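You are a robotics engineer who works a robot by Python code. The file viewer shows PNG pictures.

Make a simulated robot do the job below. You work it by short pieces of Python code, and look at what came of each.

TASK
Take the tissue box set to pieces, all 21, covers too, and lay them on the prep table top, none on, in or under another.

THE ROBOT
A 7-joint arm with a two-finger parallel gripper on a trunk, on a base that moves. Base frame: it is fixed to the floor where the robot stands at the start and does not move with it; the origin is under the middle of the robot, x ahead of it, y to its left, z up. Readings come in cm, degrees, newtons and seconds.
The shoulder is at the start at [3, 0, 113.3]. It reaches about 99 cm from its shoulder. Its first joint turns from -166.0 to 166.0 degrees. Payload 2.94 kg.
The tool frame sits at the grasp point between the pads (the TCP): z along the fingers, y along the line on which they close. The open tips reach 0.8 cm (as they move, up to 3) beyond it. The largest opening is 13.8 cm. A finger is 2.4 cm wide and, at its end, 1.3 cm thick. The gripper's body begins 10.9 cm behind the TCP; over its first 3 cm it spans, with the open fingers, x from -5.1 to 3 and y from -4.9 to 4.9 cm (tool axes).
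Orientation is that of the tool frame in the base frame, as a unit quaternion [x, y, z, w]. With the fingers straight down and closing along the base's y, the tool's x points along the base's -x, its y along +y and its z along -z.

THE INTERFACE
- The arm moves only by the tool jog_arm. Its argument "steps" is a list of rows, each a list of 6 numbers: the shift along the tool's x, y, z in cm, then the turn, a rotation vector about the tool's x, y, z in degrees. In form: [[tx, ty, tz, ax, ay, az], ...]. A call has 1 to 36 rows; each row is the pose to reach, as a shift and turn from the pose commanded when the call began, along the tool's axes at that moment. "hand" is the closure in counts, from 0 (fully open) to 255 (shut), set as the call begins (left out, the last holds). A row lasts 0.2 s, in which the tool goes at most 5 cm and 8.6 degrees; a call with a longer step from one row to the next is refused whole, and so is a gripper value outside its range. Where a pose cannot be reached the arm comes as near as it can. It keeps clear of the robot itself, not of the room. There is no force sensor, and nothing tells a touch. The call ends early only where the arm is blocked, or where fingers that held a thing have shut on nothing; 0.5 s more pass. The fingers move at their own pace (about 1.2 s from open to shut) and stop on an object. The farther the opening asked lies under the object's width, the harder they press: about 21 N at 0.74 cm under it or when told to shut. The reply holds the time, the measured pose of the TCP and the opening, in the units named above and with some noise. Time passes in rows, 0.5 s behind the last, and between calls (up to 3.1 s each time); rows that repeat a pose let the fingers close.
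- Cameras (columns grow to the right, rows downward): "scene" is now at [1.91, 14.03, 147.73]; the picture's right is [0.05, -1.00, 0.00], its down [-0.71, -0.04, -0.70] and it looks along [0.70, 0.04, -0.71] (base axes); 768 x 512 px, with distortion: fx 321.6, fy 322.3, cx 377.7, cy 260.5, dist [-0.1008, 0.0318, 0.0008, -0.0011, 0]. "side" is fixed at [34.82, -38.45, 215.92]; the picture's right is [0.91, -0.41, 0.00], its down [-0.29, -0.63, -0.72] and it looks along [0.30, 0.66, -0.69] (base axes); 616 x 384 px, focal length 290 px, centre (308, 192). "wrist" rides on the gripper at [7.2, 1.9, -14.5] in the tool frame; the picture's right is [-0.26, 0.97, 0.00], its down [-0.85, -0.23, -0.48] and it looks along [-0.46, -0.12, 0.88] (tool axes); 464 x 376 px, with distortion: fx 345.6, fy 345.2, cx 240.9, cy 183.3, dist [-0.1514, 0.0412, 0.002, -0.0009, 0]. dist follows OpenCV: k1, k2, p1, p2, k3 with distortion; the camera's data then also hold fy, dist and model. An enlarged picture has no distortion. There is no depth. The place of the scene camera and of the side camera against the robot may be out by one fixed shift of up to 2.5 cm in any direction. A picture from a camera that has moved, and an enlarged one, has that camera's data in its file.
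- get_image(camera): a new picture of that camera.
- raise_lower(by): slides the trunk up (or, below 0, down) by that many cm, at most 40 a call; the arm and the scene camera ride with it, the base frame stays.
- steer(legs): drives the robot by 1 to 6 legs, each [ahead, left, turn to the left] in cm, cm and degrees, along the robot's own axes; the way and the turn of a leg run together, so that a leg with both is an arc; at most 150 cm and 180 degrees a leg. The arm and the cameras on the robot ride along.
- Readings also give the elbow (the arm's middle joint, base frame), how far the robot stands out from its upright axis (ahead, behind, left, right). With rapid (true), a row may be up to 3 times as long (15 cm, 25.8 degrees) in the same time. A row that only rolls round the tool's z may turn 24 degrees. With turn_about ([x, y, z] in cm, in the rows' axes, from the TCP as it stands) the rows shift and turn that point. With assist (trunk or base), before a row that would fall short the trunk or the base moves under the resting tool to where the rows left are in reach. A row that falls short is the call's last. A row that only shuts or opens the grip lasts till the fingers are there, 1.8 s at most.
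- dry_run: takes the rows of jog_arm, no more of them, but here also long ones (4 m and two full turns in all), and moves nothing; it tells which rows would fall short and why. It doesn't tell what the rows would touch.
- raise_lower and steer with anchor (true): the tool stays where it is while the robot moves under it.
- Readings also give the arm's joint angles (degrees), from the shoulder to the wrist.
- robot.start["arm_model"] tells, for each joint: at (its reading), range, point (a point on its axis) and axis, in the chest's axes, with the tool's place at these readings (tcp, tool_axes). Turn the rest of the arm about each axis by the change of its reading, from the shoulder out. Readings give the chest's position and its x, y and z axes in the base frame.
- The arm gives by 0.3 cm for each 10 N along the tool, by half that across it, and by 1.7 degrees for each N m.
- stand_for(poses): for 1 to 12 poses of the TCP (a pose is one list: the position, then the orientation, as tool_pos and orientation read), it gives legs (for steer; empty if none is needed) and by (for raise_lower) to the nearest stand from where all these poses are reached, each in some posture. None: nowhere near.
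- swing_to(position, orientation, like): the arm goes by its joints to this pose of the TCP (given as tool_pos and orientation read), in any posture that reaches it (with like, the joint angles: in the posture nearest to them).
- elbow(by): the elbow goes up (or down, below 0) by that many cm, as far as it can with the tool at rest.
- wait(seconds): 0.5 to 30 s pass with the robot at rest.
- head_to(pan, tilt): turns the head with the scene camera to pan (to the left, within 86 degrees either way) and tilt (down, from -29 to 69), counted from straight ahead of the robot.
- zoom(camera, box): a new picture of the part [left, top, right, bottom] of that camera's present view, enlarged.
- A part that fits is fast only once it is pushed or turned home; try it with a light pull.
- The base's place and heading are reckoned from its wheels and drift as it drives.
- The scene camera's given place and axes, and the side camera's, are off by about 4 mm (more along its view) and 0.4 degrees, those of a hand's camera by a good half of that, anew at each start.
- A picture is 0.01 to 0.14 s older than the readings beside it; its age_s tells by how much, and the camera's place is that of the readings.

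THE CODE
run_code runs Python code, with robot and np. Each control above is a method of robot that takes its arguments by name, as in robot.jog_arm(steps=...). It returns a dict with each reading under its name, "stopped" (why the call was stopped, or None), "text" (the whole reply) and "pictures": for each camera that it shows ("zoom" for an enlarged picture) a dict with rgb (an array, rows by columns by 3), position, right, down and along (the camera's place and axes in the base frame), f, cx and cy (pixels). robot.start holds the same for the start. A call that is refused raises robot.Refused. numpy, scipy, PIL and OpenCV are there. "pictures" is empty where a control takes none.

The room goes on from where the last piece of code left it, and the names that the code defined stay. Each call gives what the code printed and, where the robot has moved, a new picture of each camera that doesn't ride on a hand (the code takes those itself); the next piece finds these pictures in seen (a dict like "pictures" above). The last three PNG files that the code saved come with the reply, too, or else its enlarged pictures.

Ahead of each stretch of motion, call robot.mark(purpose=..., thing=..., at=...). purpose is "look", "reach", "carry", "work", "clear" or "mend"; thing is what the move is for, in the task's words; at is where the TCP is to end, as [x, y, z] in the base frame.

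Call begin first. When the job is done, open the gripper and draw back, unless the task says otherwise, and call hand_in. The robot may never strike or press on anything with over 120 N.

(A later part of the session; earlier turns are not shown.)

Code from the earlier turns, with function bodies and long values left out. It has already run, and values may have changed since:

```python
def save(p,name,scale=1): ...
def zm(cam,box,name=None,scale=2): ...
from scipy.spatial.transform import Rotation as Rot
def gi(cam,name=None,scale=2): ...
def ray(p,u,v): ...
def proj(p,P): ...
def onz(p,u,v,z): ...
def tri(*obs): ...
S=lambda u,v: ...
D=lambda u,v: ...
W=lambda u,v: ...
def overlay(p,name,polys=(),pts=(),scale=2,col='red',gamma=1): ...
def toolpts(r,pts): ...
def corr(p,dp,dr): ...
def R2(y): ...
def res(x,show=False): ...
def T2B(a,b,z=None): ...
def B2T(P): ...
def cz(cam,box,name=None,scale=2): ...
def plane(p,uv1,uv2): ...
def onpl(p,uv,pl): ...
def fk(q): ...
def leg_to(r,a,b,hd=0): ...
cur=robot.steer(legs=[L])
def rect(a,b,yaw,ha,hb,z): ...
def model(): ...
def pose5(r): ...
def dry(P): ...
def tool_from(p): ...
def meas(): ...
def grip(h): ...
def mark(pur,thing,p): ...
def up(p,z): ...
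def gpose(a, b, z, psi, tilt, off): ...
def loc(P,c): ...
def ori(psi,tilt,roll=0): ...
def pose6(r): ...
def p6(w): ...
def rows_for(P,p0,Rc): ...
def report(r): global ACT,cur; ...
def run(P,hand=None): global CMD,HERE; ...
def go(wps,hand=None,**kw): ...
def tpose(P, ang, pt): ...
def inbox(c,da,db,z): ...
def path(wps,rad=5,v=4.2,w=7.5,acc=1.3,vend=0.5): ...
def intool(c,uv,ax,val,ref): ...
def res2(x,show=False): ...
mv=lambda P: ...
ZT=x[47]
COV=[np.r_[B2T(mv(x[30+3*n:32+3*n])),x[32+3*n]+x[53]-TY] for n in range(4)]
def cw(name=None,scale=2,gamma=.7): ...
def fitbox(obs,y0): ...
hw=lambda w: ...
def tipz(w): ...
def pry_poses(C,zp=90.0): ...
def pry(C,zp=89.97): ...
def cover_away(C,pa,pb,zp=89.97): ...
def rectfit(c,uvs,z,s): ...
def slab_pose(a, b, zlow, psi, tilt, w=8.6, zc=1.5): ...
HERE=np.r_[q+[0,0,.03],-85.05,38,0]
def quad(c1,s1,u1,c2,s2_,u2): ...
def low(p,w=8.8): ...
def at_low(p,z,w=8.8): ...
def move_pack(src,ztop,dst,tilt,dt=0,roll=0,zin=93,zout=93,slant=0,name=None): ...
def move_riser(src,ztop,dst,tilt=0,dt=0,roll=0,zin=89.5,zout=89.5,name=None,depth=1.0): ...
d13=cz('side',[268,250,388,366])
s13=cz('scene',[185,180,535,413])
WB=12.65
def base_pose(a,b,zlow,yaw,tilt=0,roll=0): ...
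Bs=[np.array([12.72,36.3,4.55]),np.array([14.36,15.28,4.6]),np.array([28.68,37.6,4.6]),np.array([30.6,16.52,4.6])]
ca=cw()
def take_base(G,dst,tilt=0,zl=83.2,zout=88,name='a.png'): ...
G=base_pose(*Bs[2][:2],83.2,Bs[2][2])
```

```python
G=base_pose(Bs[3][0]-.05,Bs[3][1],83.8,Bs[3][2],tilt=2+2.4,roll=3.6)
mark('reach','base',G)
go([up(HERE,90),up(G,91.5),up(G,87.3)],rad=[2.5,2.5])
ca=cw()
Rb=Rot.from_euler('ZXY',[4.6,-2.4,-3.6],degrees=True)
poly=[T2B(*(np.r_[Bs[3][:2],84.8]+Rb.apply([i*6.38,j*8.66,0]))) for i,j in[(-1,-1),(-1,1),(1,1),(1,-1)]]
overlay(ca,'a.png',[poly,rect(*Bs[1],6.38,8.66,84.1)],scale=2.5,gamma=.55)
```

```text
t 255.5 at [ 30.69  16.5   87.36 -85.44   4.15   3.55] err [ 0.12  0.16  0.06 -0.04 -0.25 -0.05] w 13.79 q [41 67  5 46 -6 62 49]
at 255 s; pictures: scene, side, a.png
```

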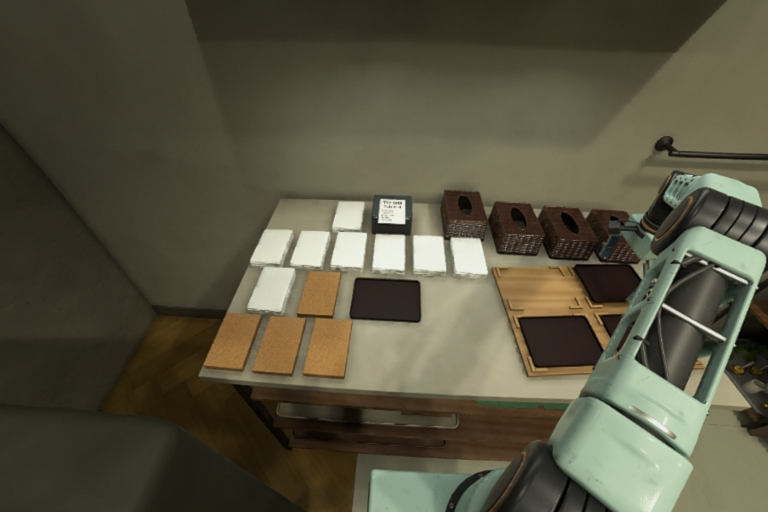

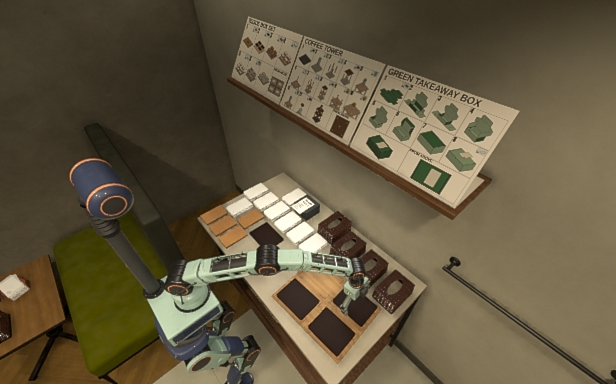

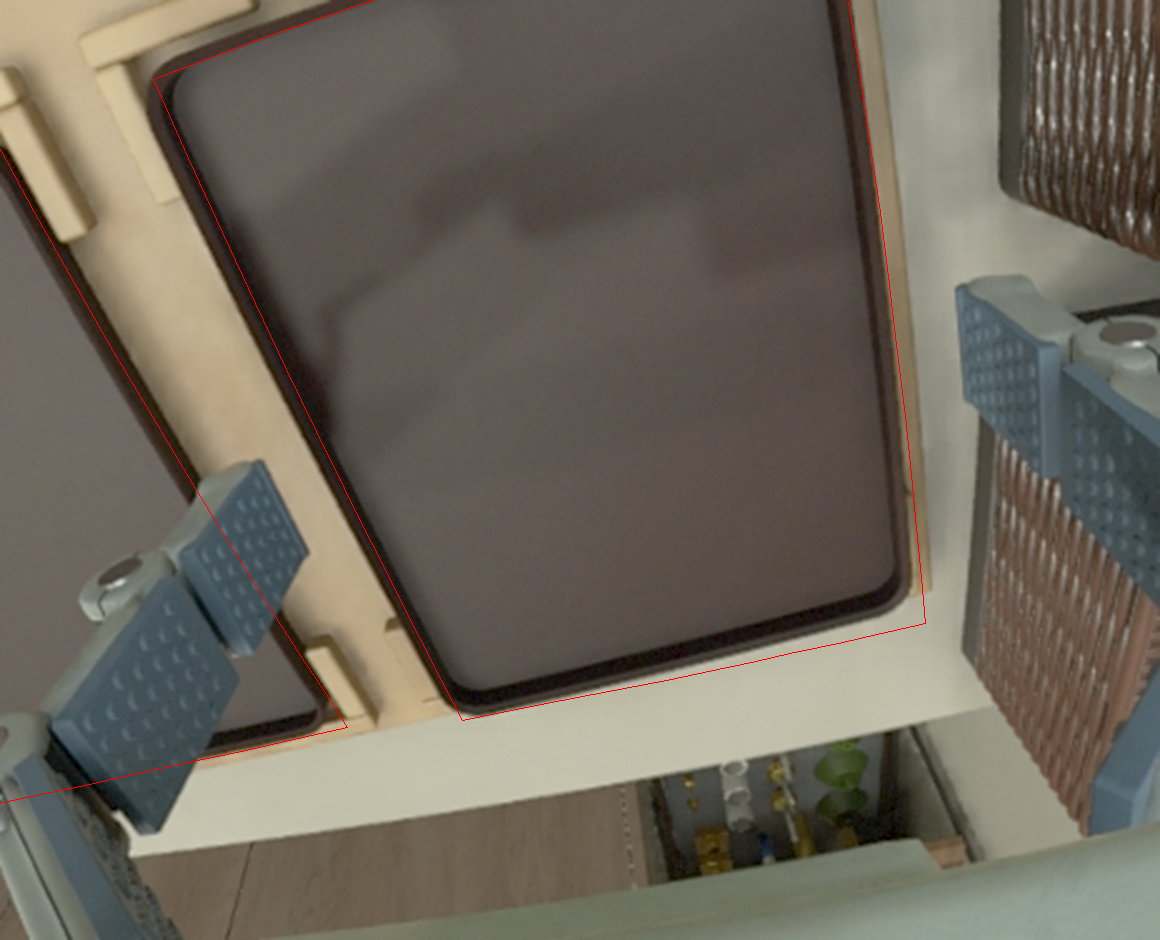

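```python
G=G+[-.26,.05,0,0,0,0]
go([G],acc=.6,vend=.25)
take_base(G,(22.95,58.0),tilt=2,zl=83.15,zout=89)
for q in Bs[:2]: q[:2]+=[-.1,.15]
G=base_pose(*Bs[1][:2],83.2,Bs[1][2])
mark('reach','base',G)
go([up(HERE,89.5),up(G,89.5),up(G,86.5)],rad=[2.5,2])
ca=cw(); overlay(ca,'b.png',[rect(*Bs[1],6.38,8.66,84.1)],scale=2.5,gamma=.55)
```

```text
t 256.3 at [ 30.35  16.47  85.36 -85.32   4.18   3.61] err [ 0.04  0.07  0.09  0.08 -0.22  0.01] w 13.79 q [41 68  5 47 -6 60 49]
t 257.5 at [ 30.38  16.48  85.31 -85.42   4.35   3.79] err [ 0.07  0.08  0.04 -0.02 -0.05  0.19] w 12.79 q [41 67  5 48 -6 60 49]
t 261.2 at [ 23.01  58.03  84.05 -90.     2.37   0.54] err [ 0.06 -0.01  0.31  0.    0.37  0.54] w 12.79 q [  4  40   2 108  -7  32  94]
t 261.7 at [ 22.91  58.09  83.7  -89.87   1.96   0.02] err [-0.04  0.06 -0.04  0.13 -0.04  0.02] w 13.78 q [  4  40   3 108  -7  32  94]
t 265.3 at [ 14.48  15.31  86.32 -85.26  -0.27  -0.04] err [ 0.14  0.13 -0.18  0.14 -0.27 -0.04] w 13.78 q [53 52  5 77 -5 52 39]
at 265 s; pictures: scene, side, a.png, b.png
```

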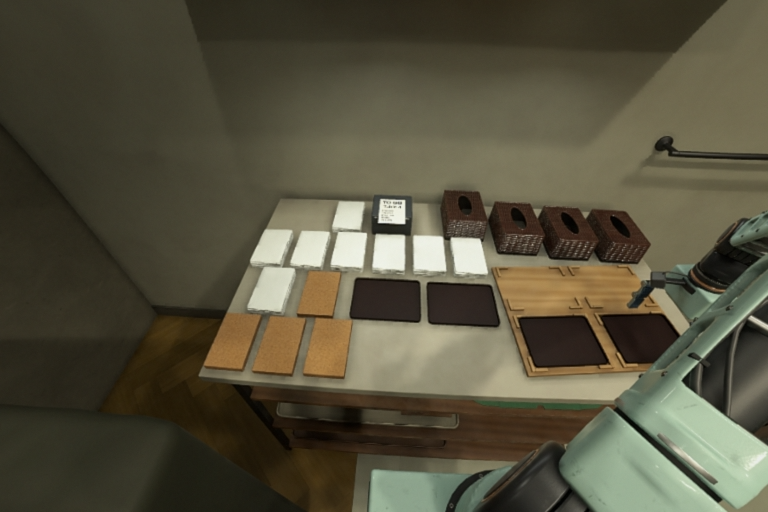

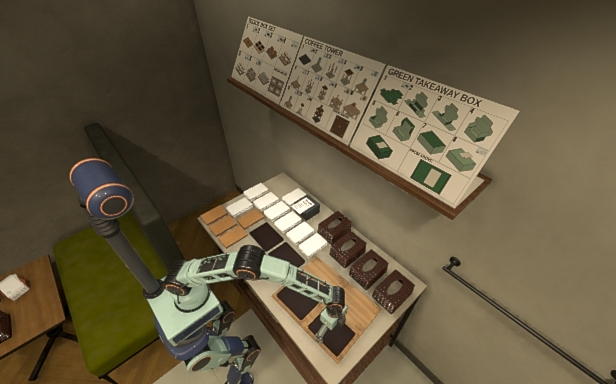

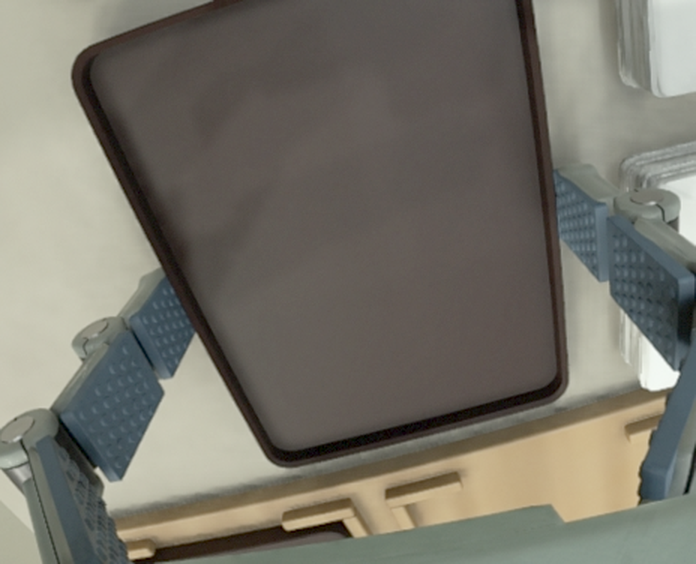

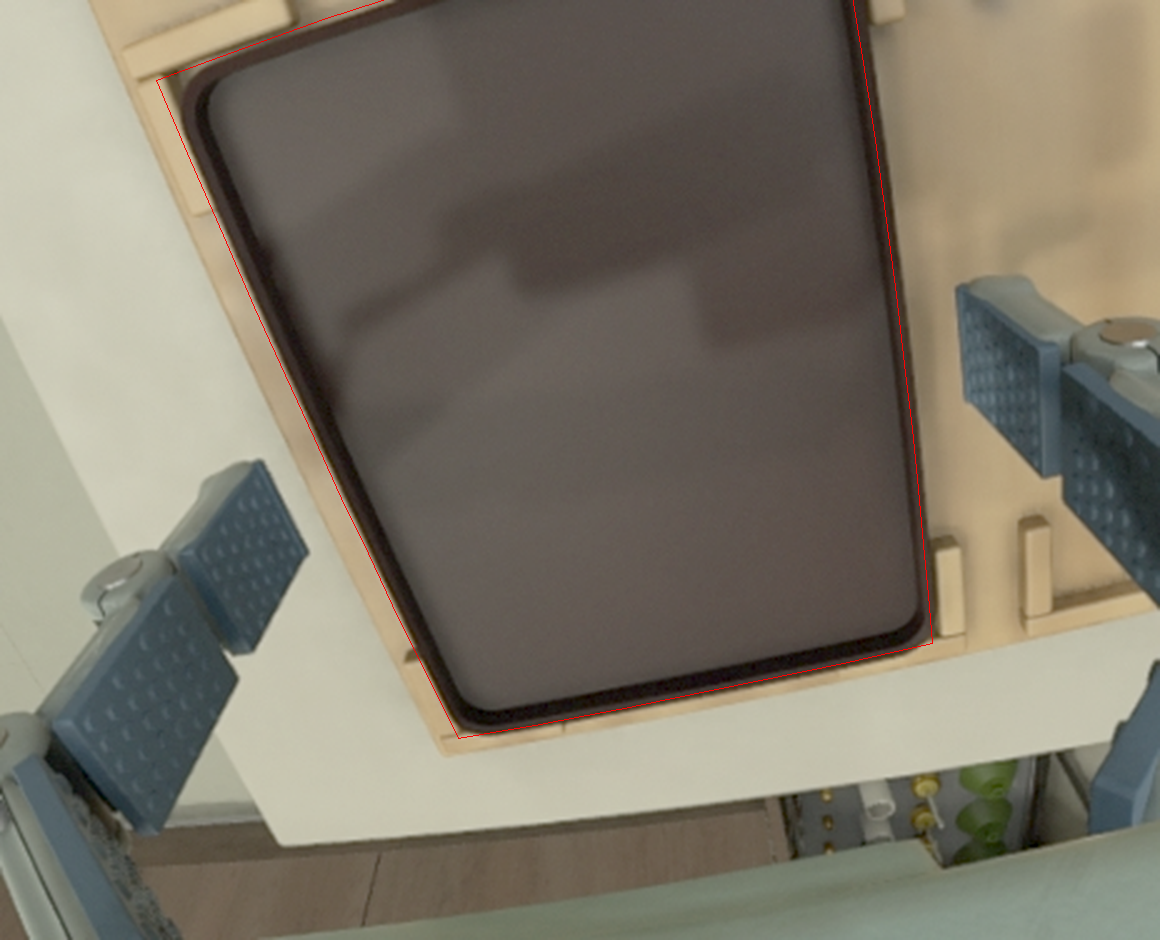

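```python
G=G+[-.04,-.2,.05,0,0,0]
go([G],acc=.6,vend=.25)
take_base(G,(7.95,74.7),zl=83.28,zout=87)
G=base_pose(*Bs[0][:2],83.25,Bs[0][2])
mark('reach','base',G)
go([up(HERE,88.5),up(G,88.5),up(G,86.3)],rad=[2.5,2])
ca=cw(); overlay(ca,'b.png',[rect(*Bs[0],6.38,8.66,84.1)],scale=2.5,gamma=.55)
s14=cz('scene',[330,265,560,415]); overlay(s14,'c.png',[rect(7.9,56.4,0,6.38,8.66,ZT)],scale=1.5)
```

```text
t 266.4 at [ 14.36  14.94  84.55 -85.29  -0.12  -0.09] err [ 0.06 -0.04 -0.09  0.11 -0.12 -0.09] w 13.78 q [53 54  5 76 -5 50 39]
t 267.5 at [ 14.36  14.94  84.57 -85.27  -0.1   -0.13] err [ 0.06 -0.04 -0.06  0.13 -0.1  -0.13] w 12.78 q [53 54  5 76 -5 50 39]
t 272.0 at [  8.11  74.84  83.7  -89.75  -0.14   0.  ] err [ 0.16  0.14 -0.03  0.25 -0.14  0.  ] w 12.78 q [-18  30   5 131  -7  19 120]
t 272.5 at [  8.13  74.8   83.71 -89.74  -0.15   0.03] err [ 0.18  0.1  -0.02  0.26 -0.15  0.03] w 13.78 q [-18  30   5 131  -7  19 120]
t 275.7 at [ 13.01  36.46  86.25 -85.33  -0.18  -0.27] err [ 0.31  0.26 -0.05  0.12 -0.18 -0.27] w 13.78 q [ 38  34   5 113  -6  33  57]
at 276 s; pictures: scene, side, a.png, b.png, c.png
```

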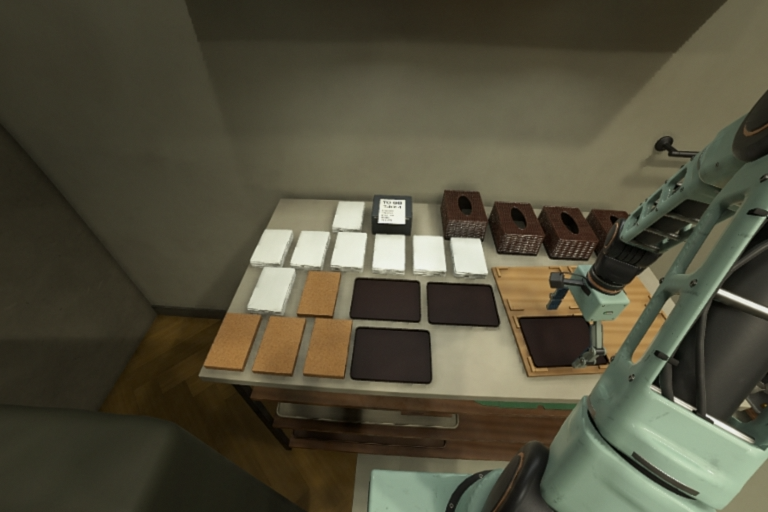

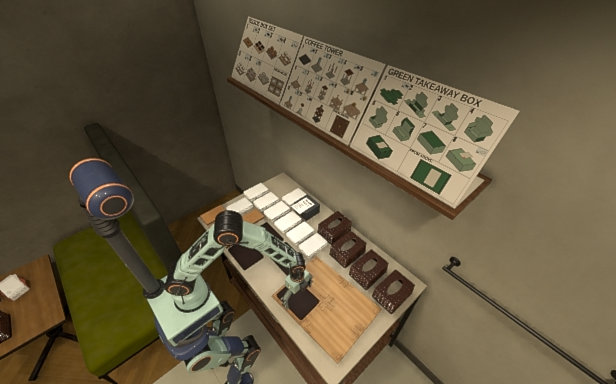

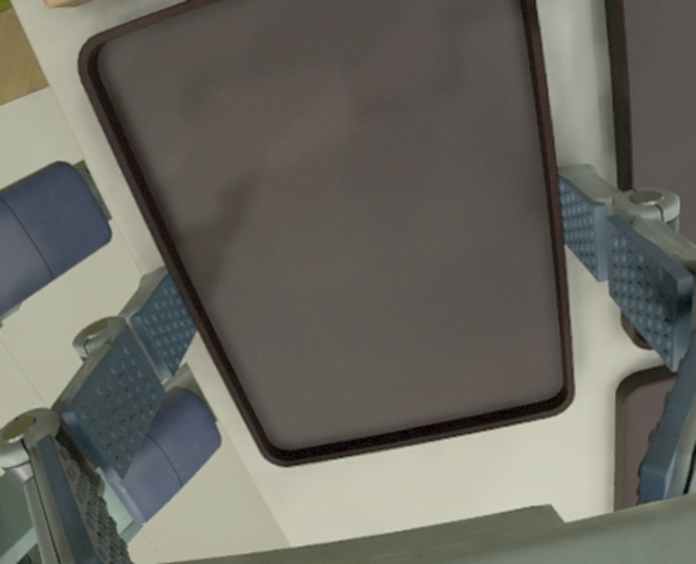

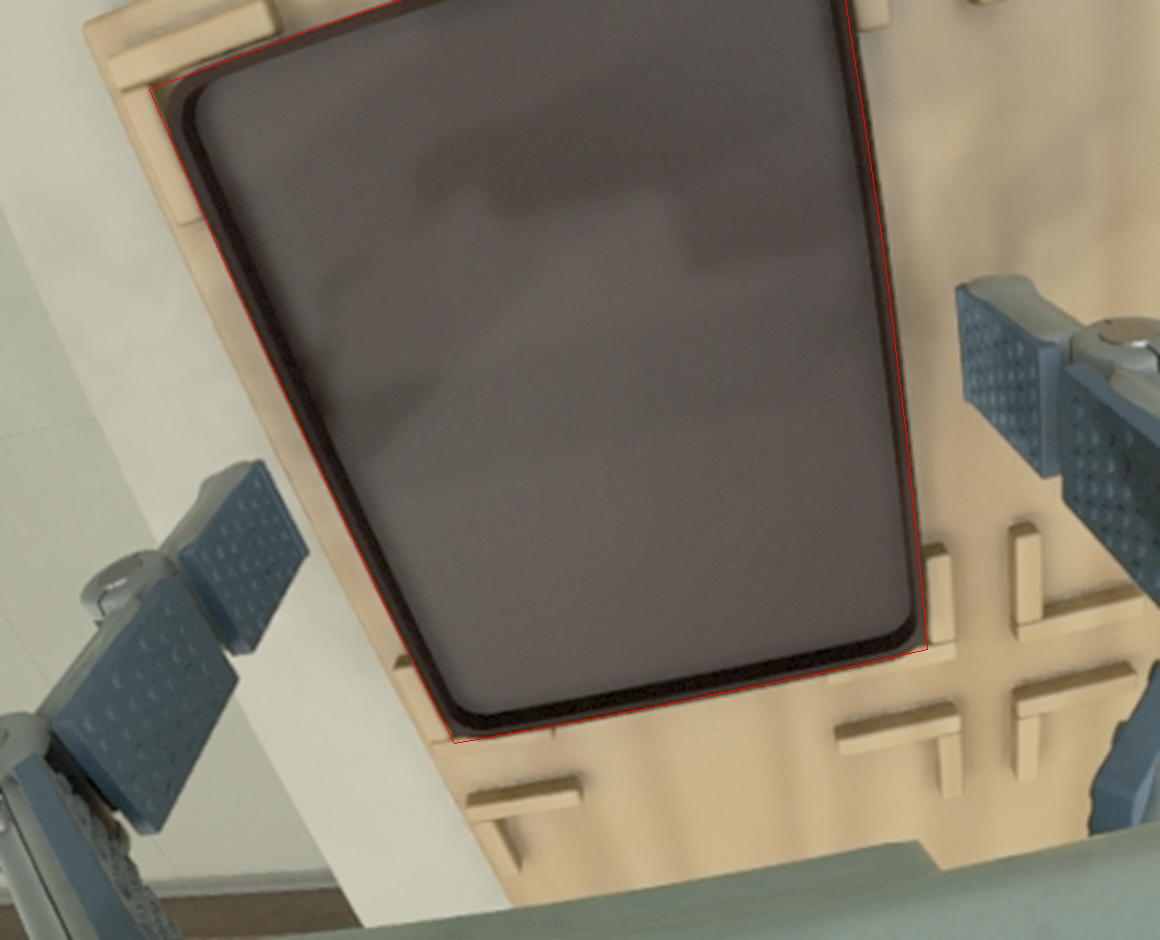

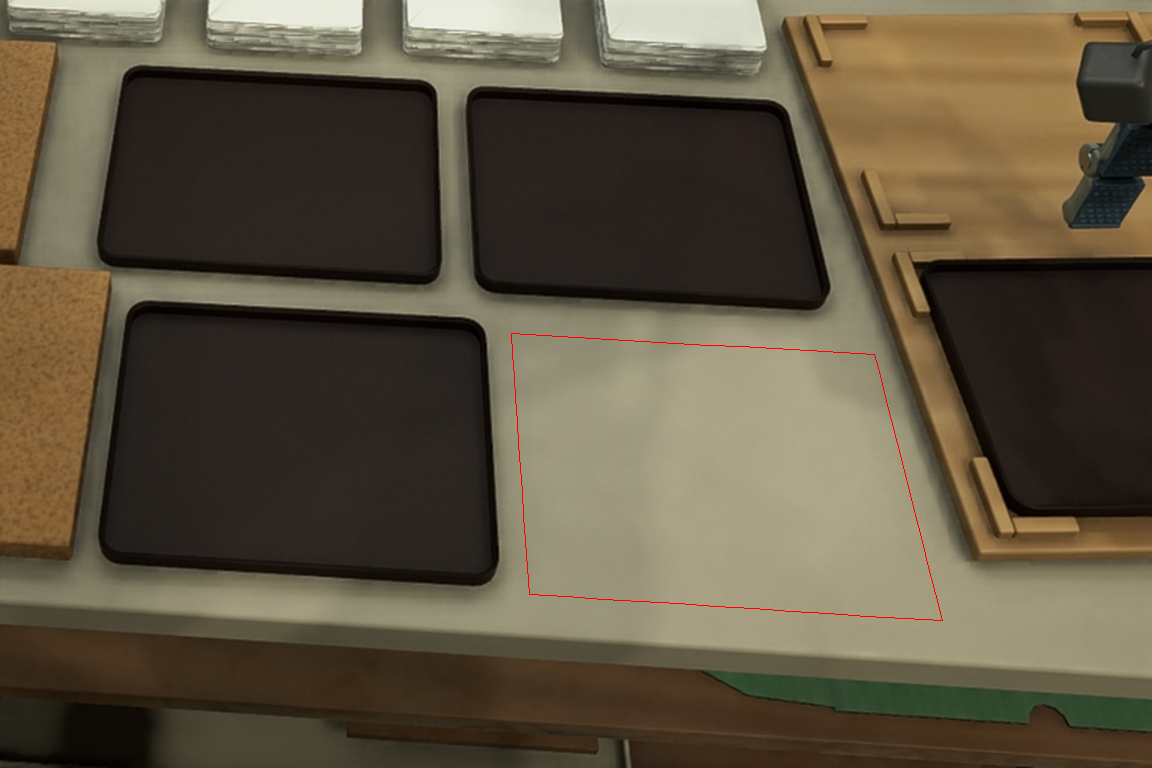

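```python
G=G+[-.28,-.26,0,0,0,0]
go([G],acc=.6,vend=.25)
take_base(G,(7.8,56.35),zl=83.27,zout=87)
E=np.array([3,38,110,-90,0,0.])
mark('clear','base',E)
go([up(HERE,94),E],rad=5)
sF=cz('scene',[185,180,545,420]); overlay(sF,'b.png',scale=2)
dF=cz('side',[190,168,432,372]); overlay(dF,'c.png',scale=2.5)
```

```text
t 276.6 at [ 12.53  35.92  84.73 -85.31  -0.12  -0.13] err [ 0.11 -0.02  0.1   0.14 -0.12 -0.13] w 13.78 q [ 38  36   5 113  -6  31  56]
t 277.8 at [ 12.68  35.93  84.72 -85.23  -0.03  -0.13] err [ 0.26 -0.01  0.09  0.22 -0.03 -0.13] w 12.76 q [ 38  36   5 114  -6  31  57]
t 280.3 at [  7.91  56.22  84.   -90.06  -0.06  -0.05] err [ 0.11 -0.13  0.13 -0.06 -0.06 -0.05] w 12.76 q [ 12  27   4 136  -6  17  88]
t 280.8 at [  7.91  56.22  84.   -90.07  -0.05  -0.05] err [ 0.11 -0.13  0.13 -0.07 -0.05 -0.05] w 13.8 q [ 12  27   4 136  -6  17  88]
t 283.7 at [  3.09  38.02 110.02 -90.09  -0.19   0.11] err [ 0.09  0.02  0.02 -0.09 -0.19  0.11] w 13.8 q [ 32  -1  -8 117   0  64  51]
at 284 s; pictures: scene, side, a.png, b.png, c.png
```

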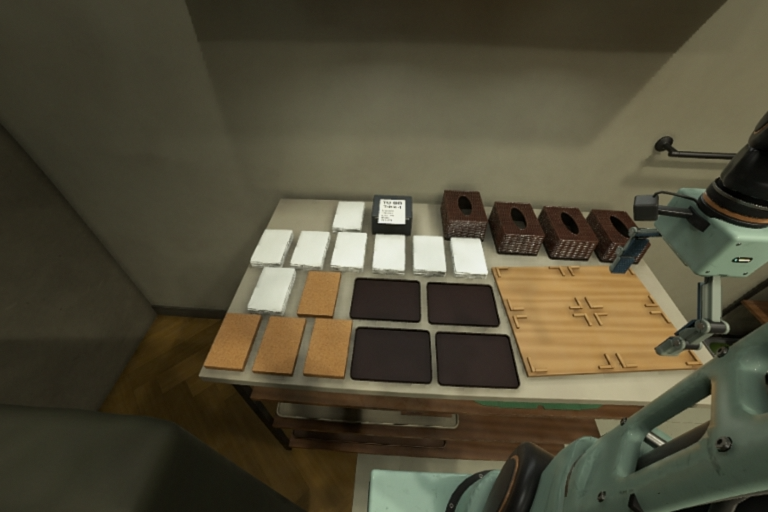

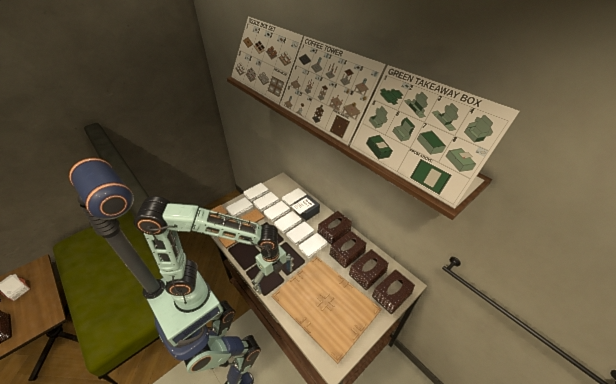

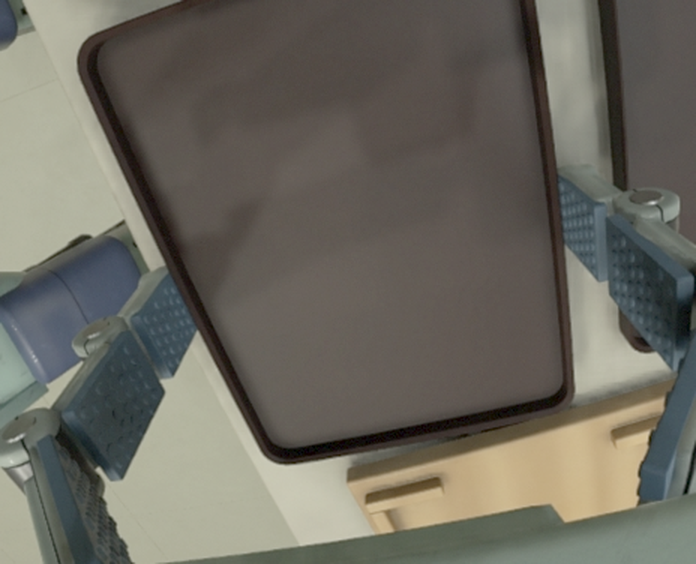

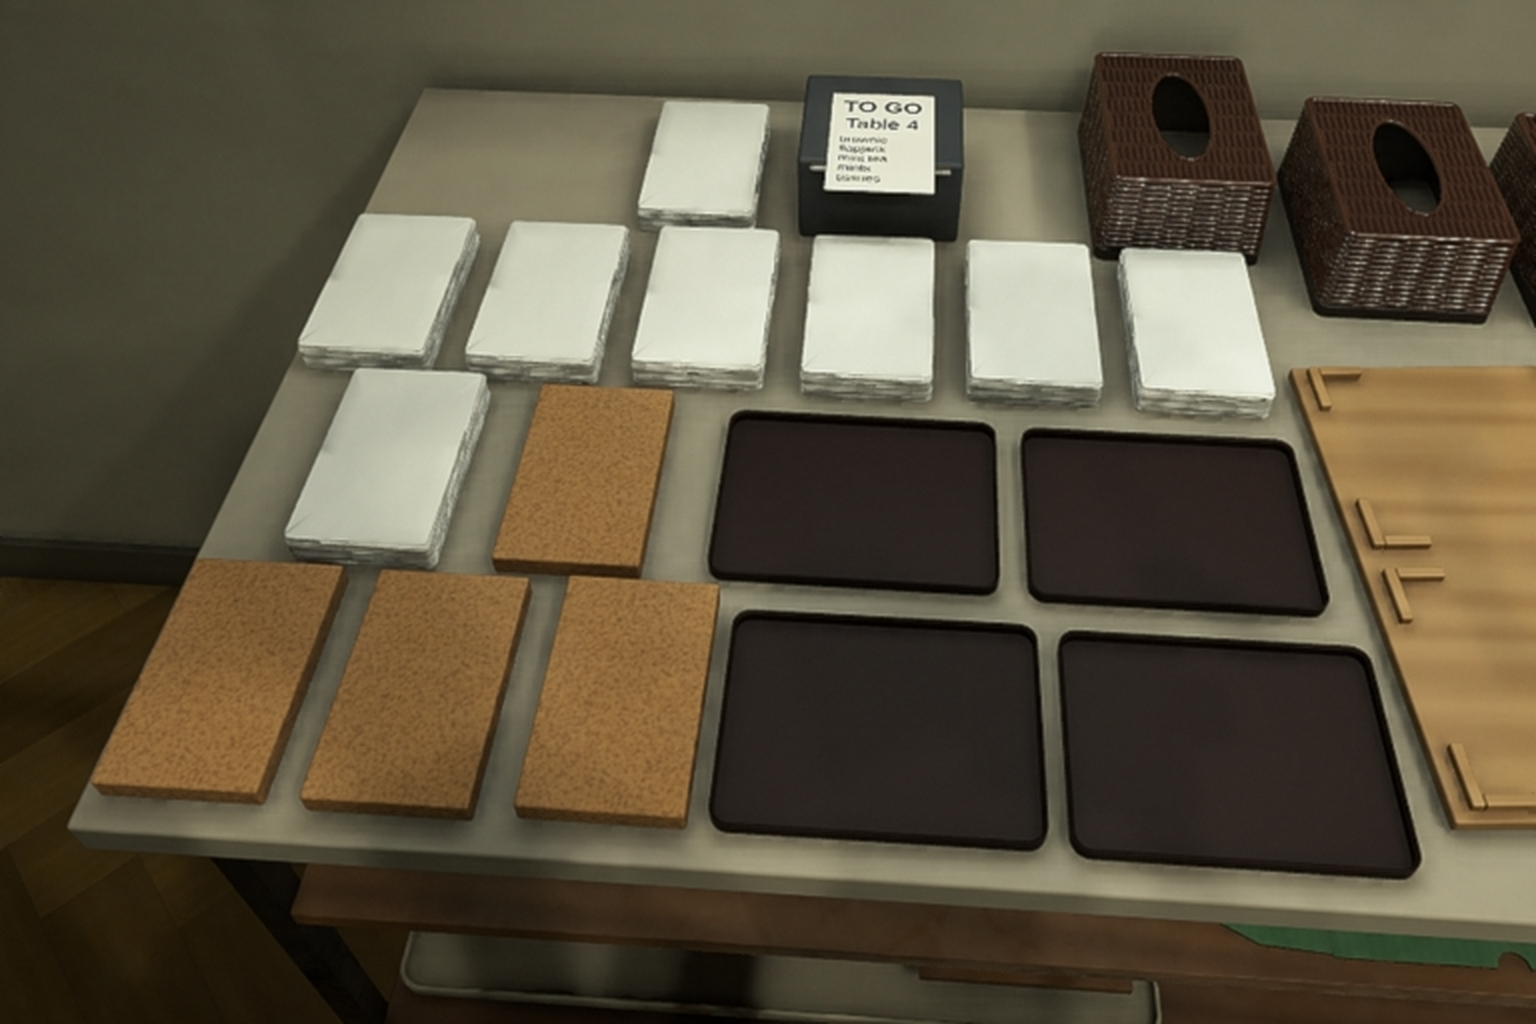

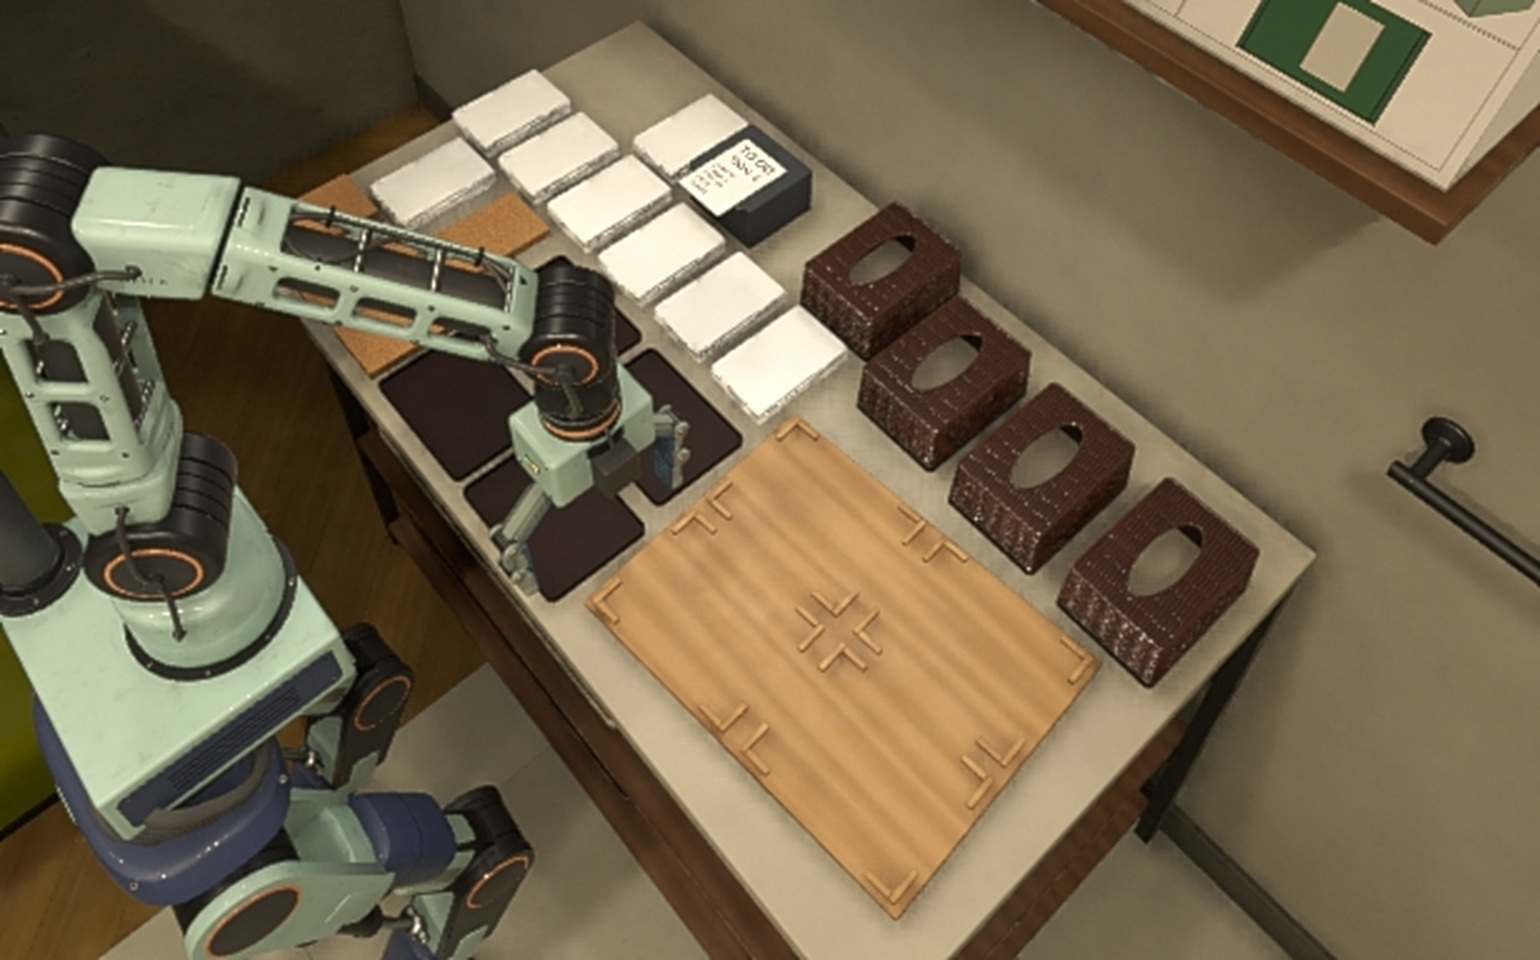

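Request:
hand_in()

```text
Handed in.
```

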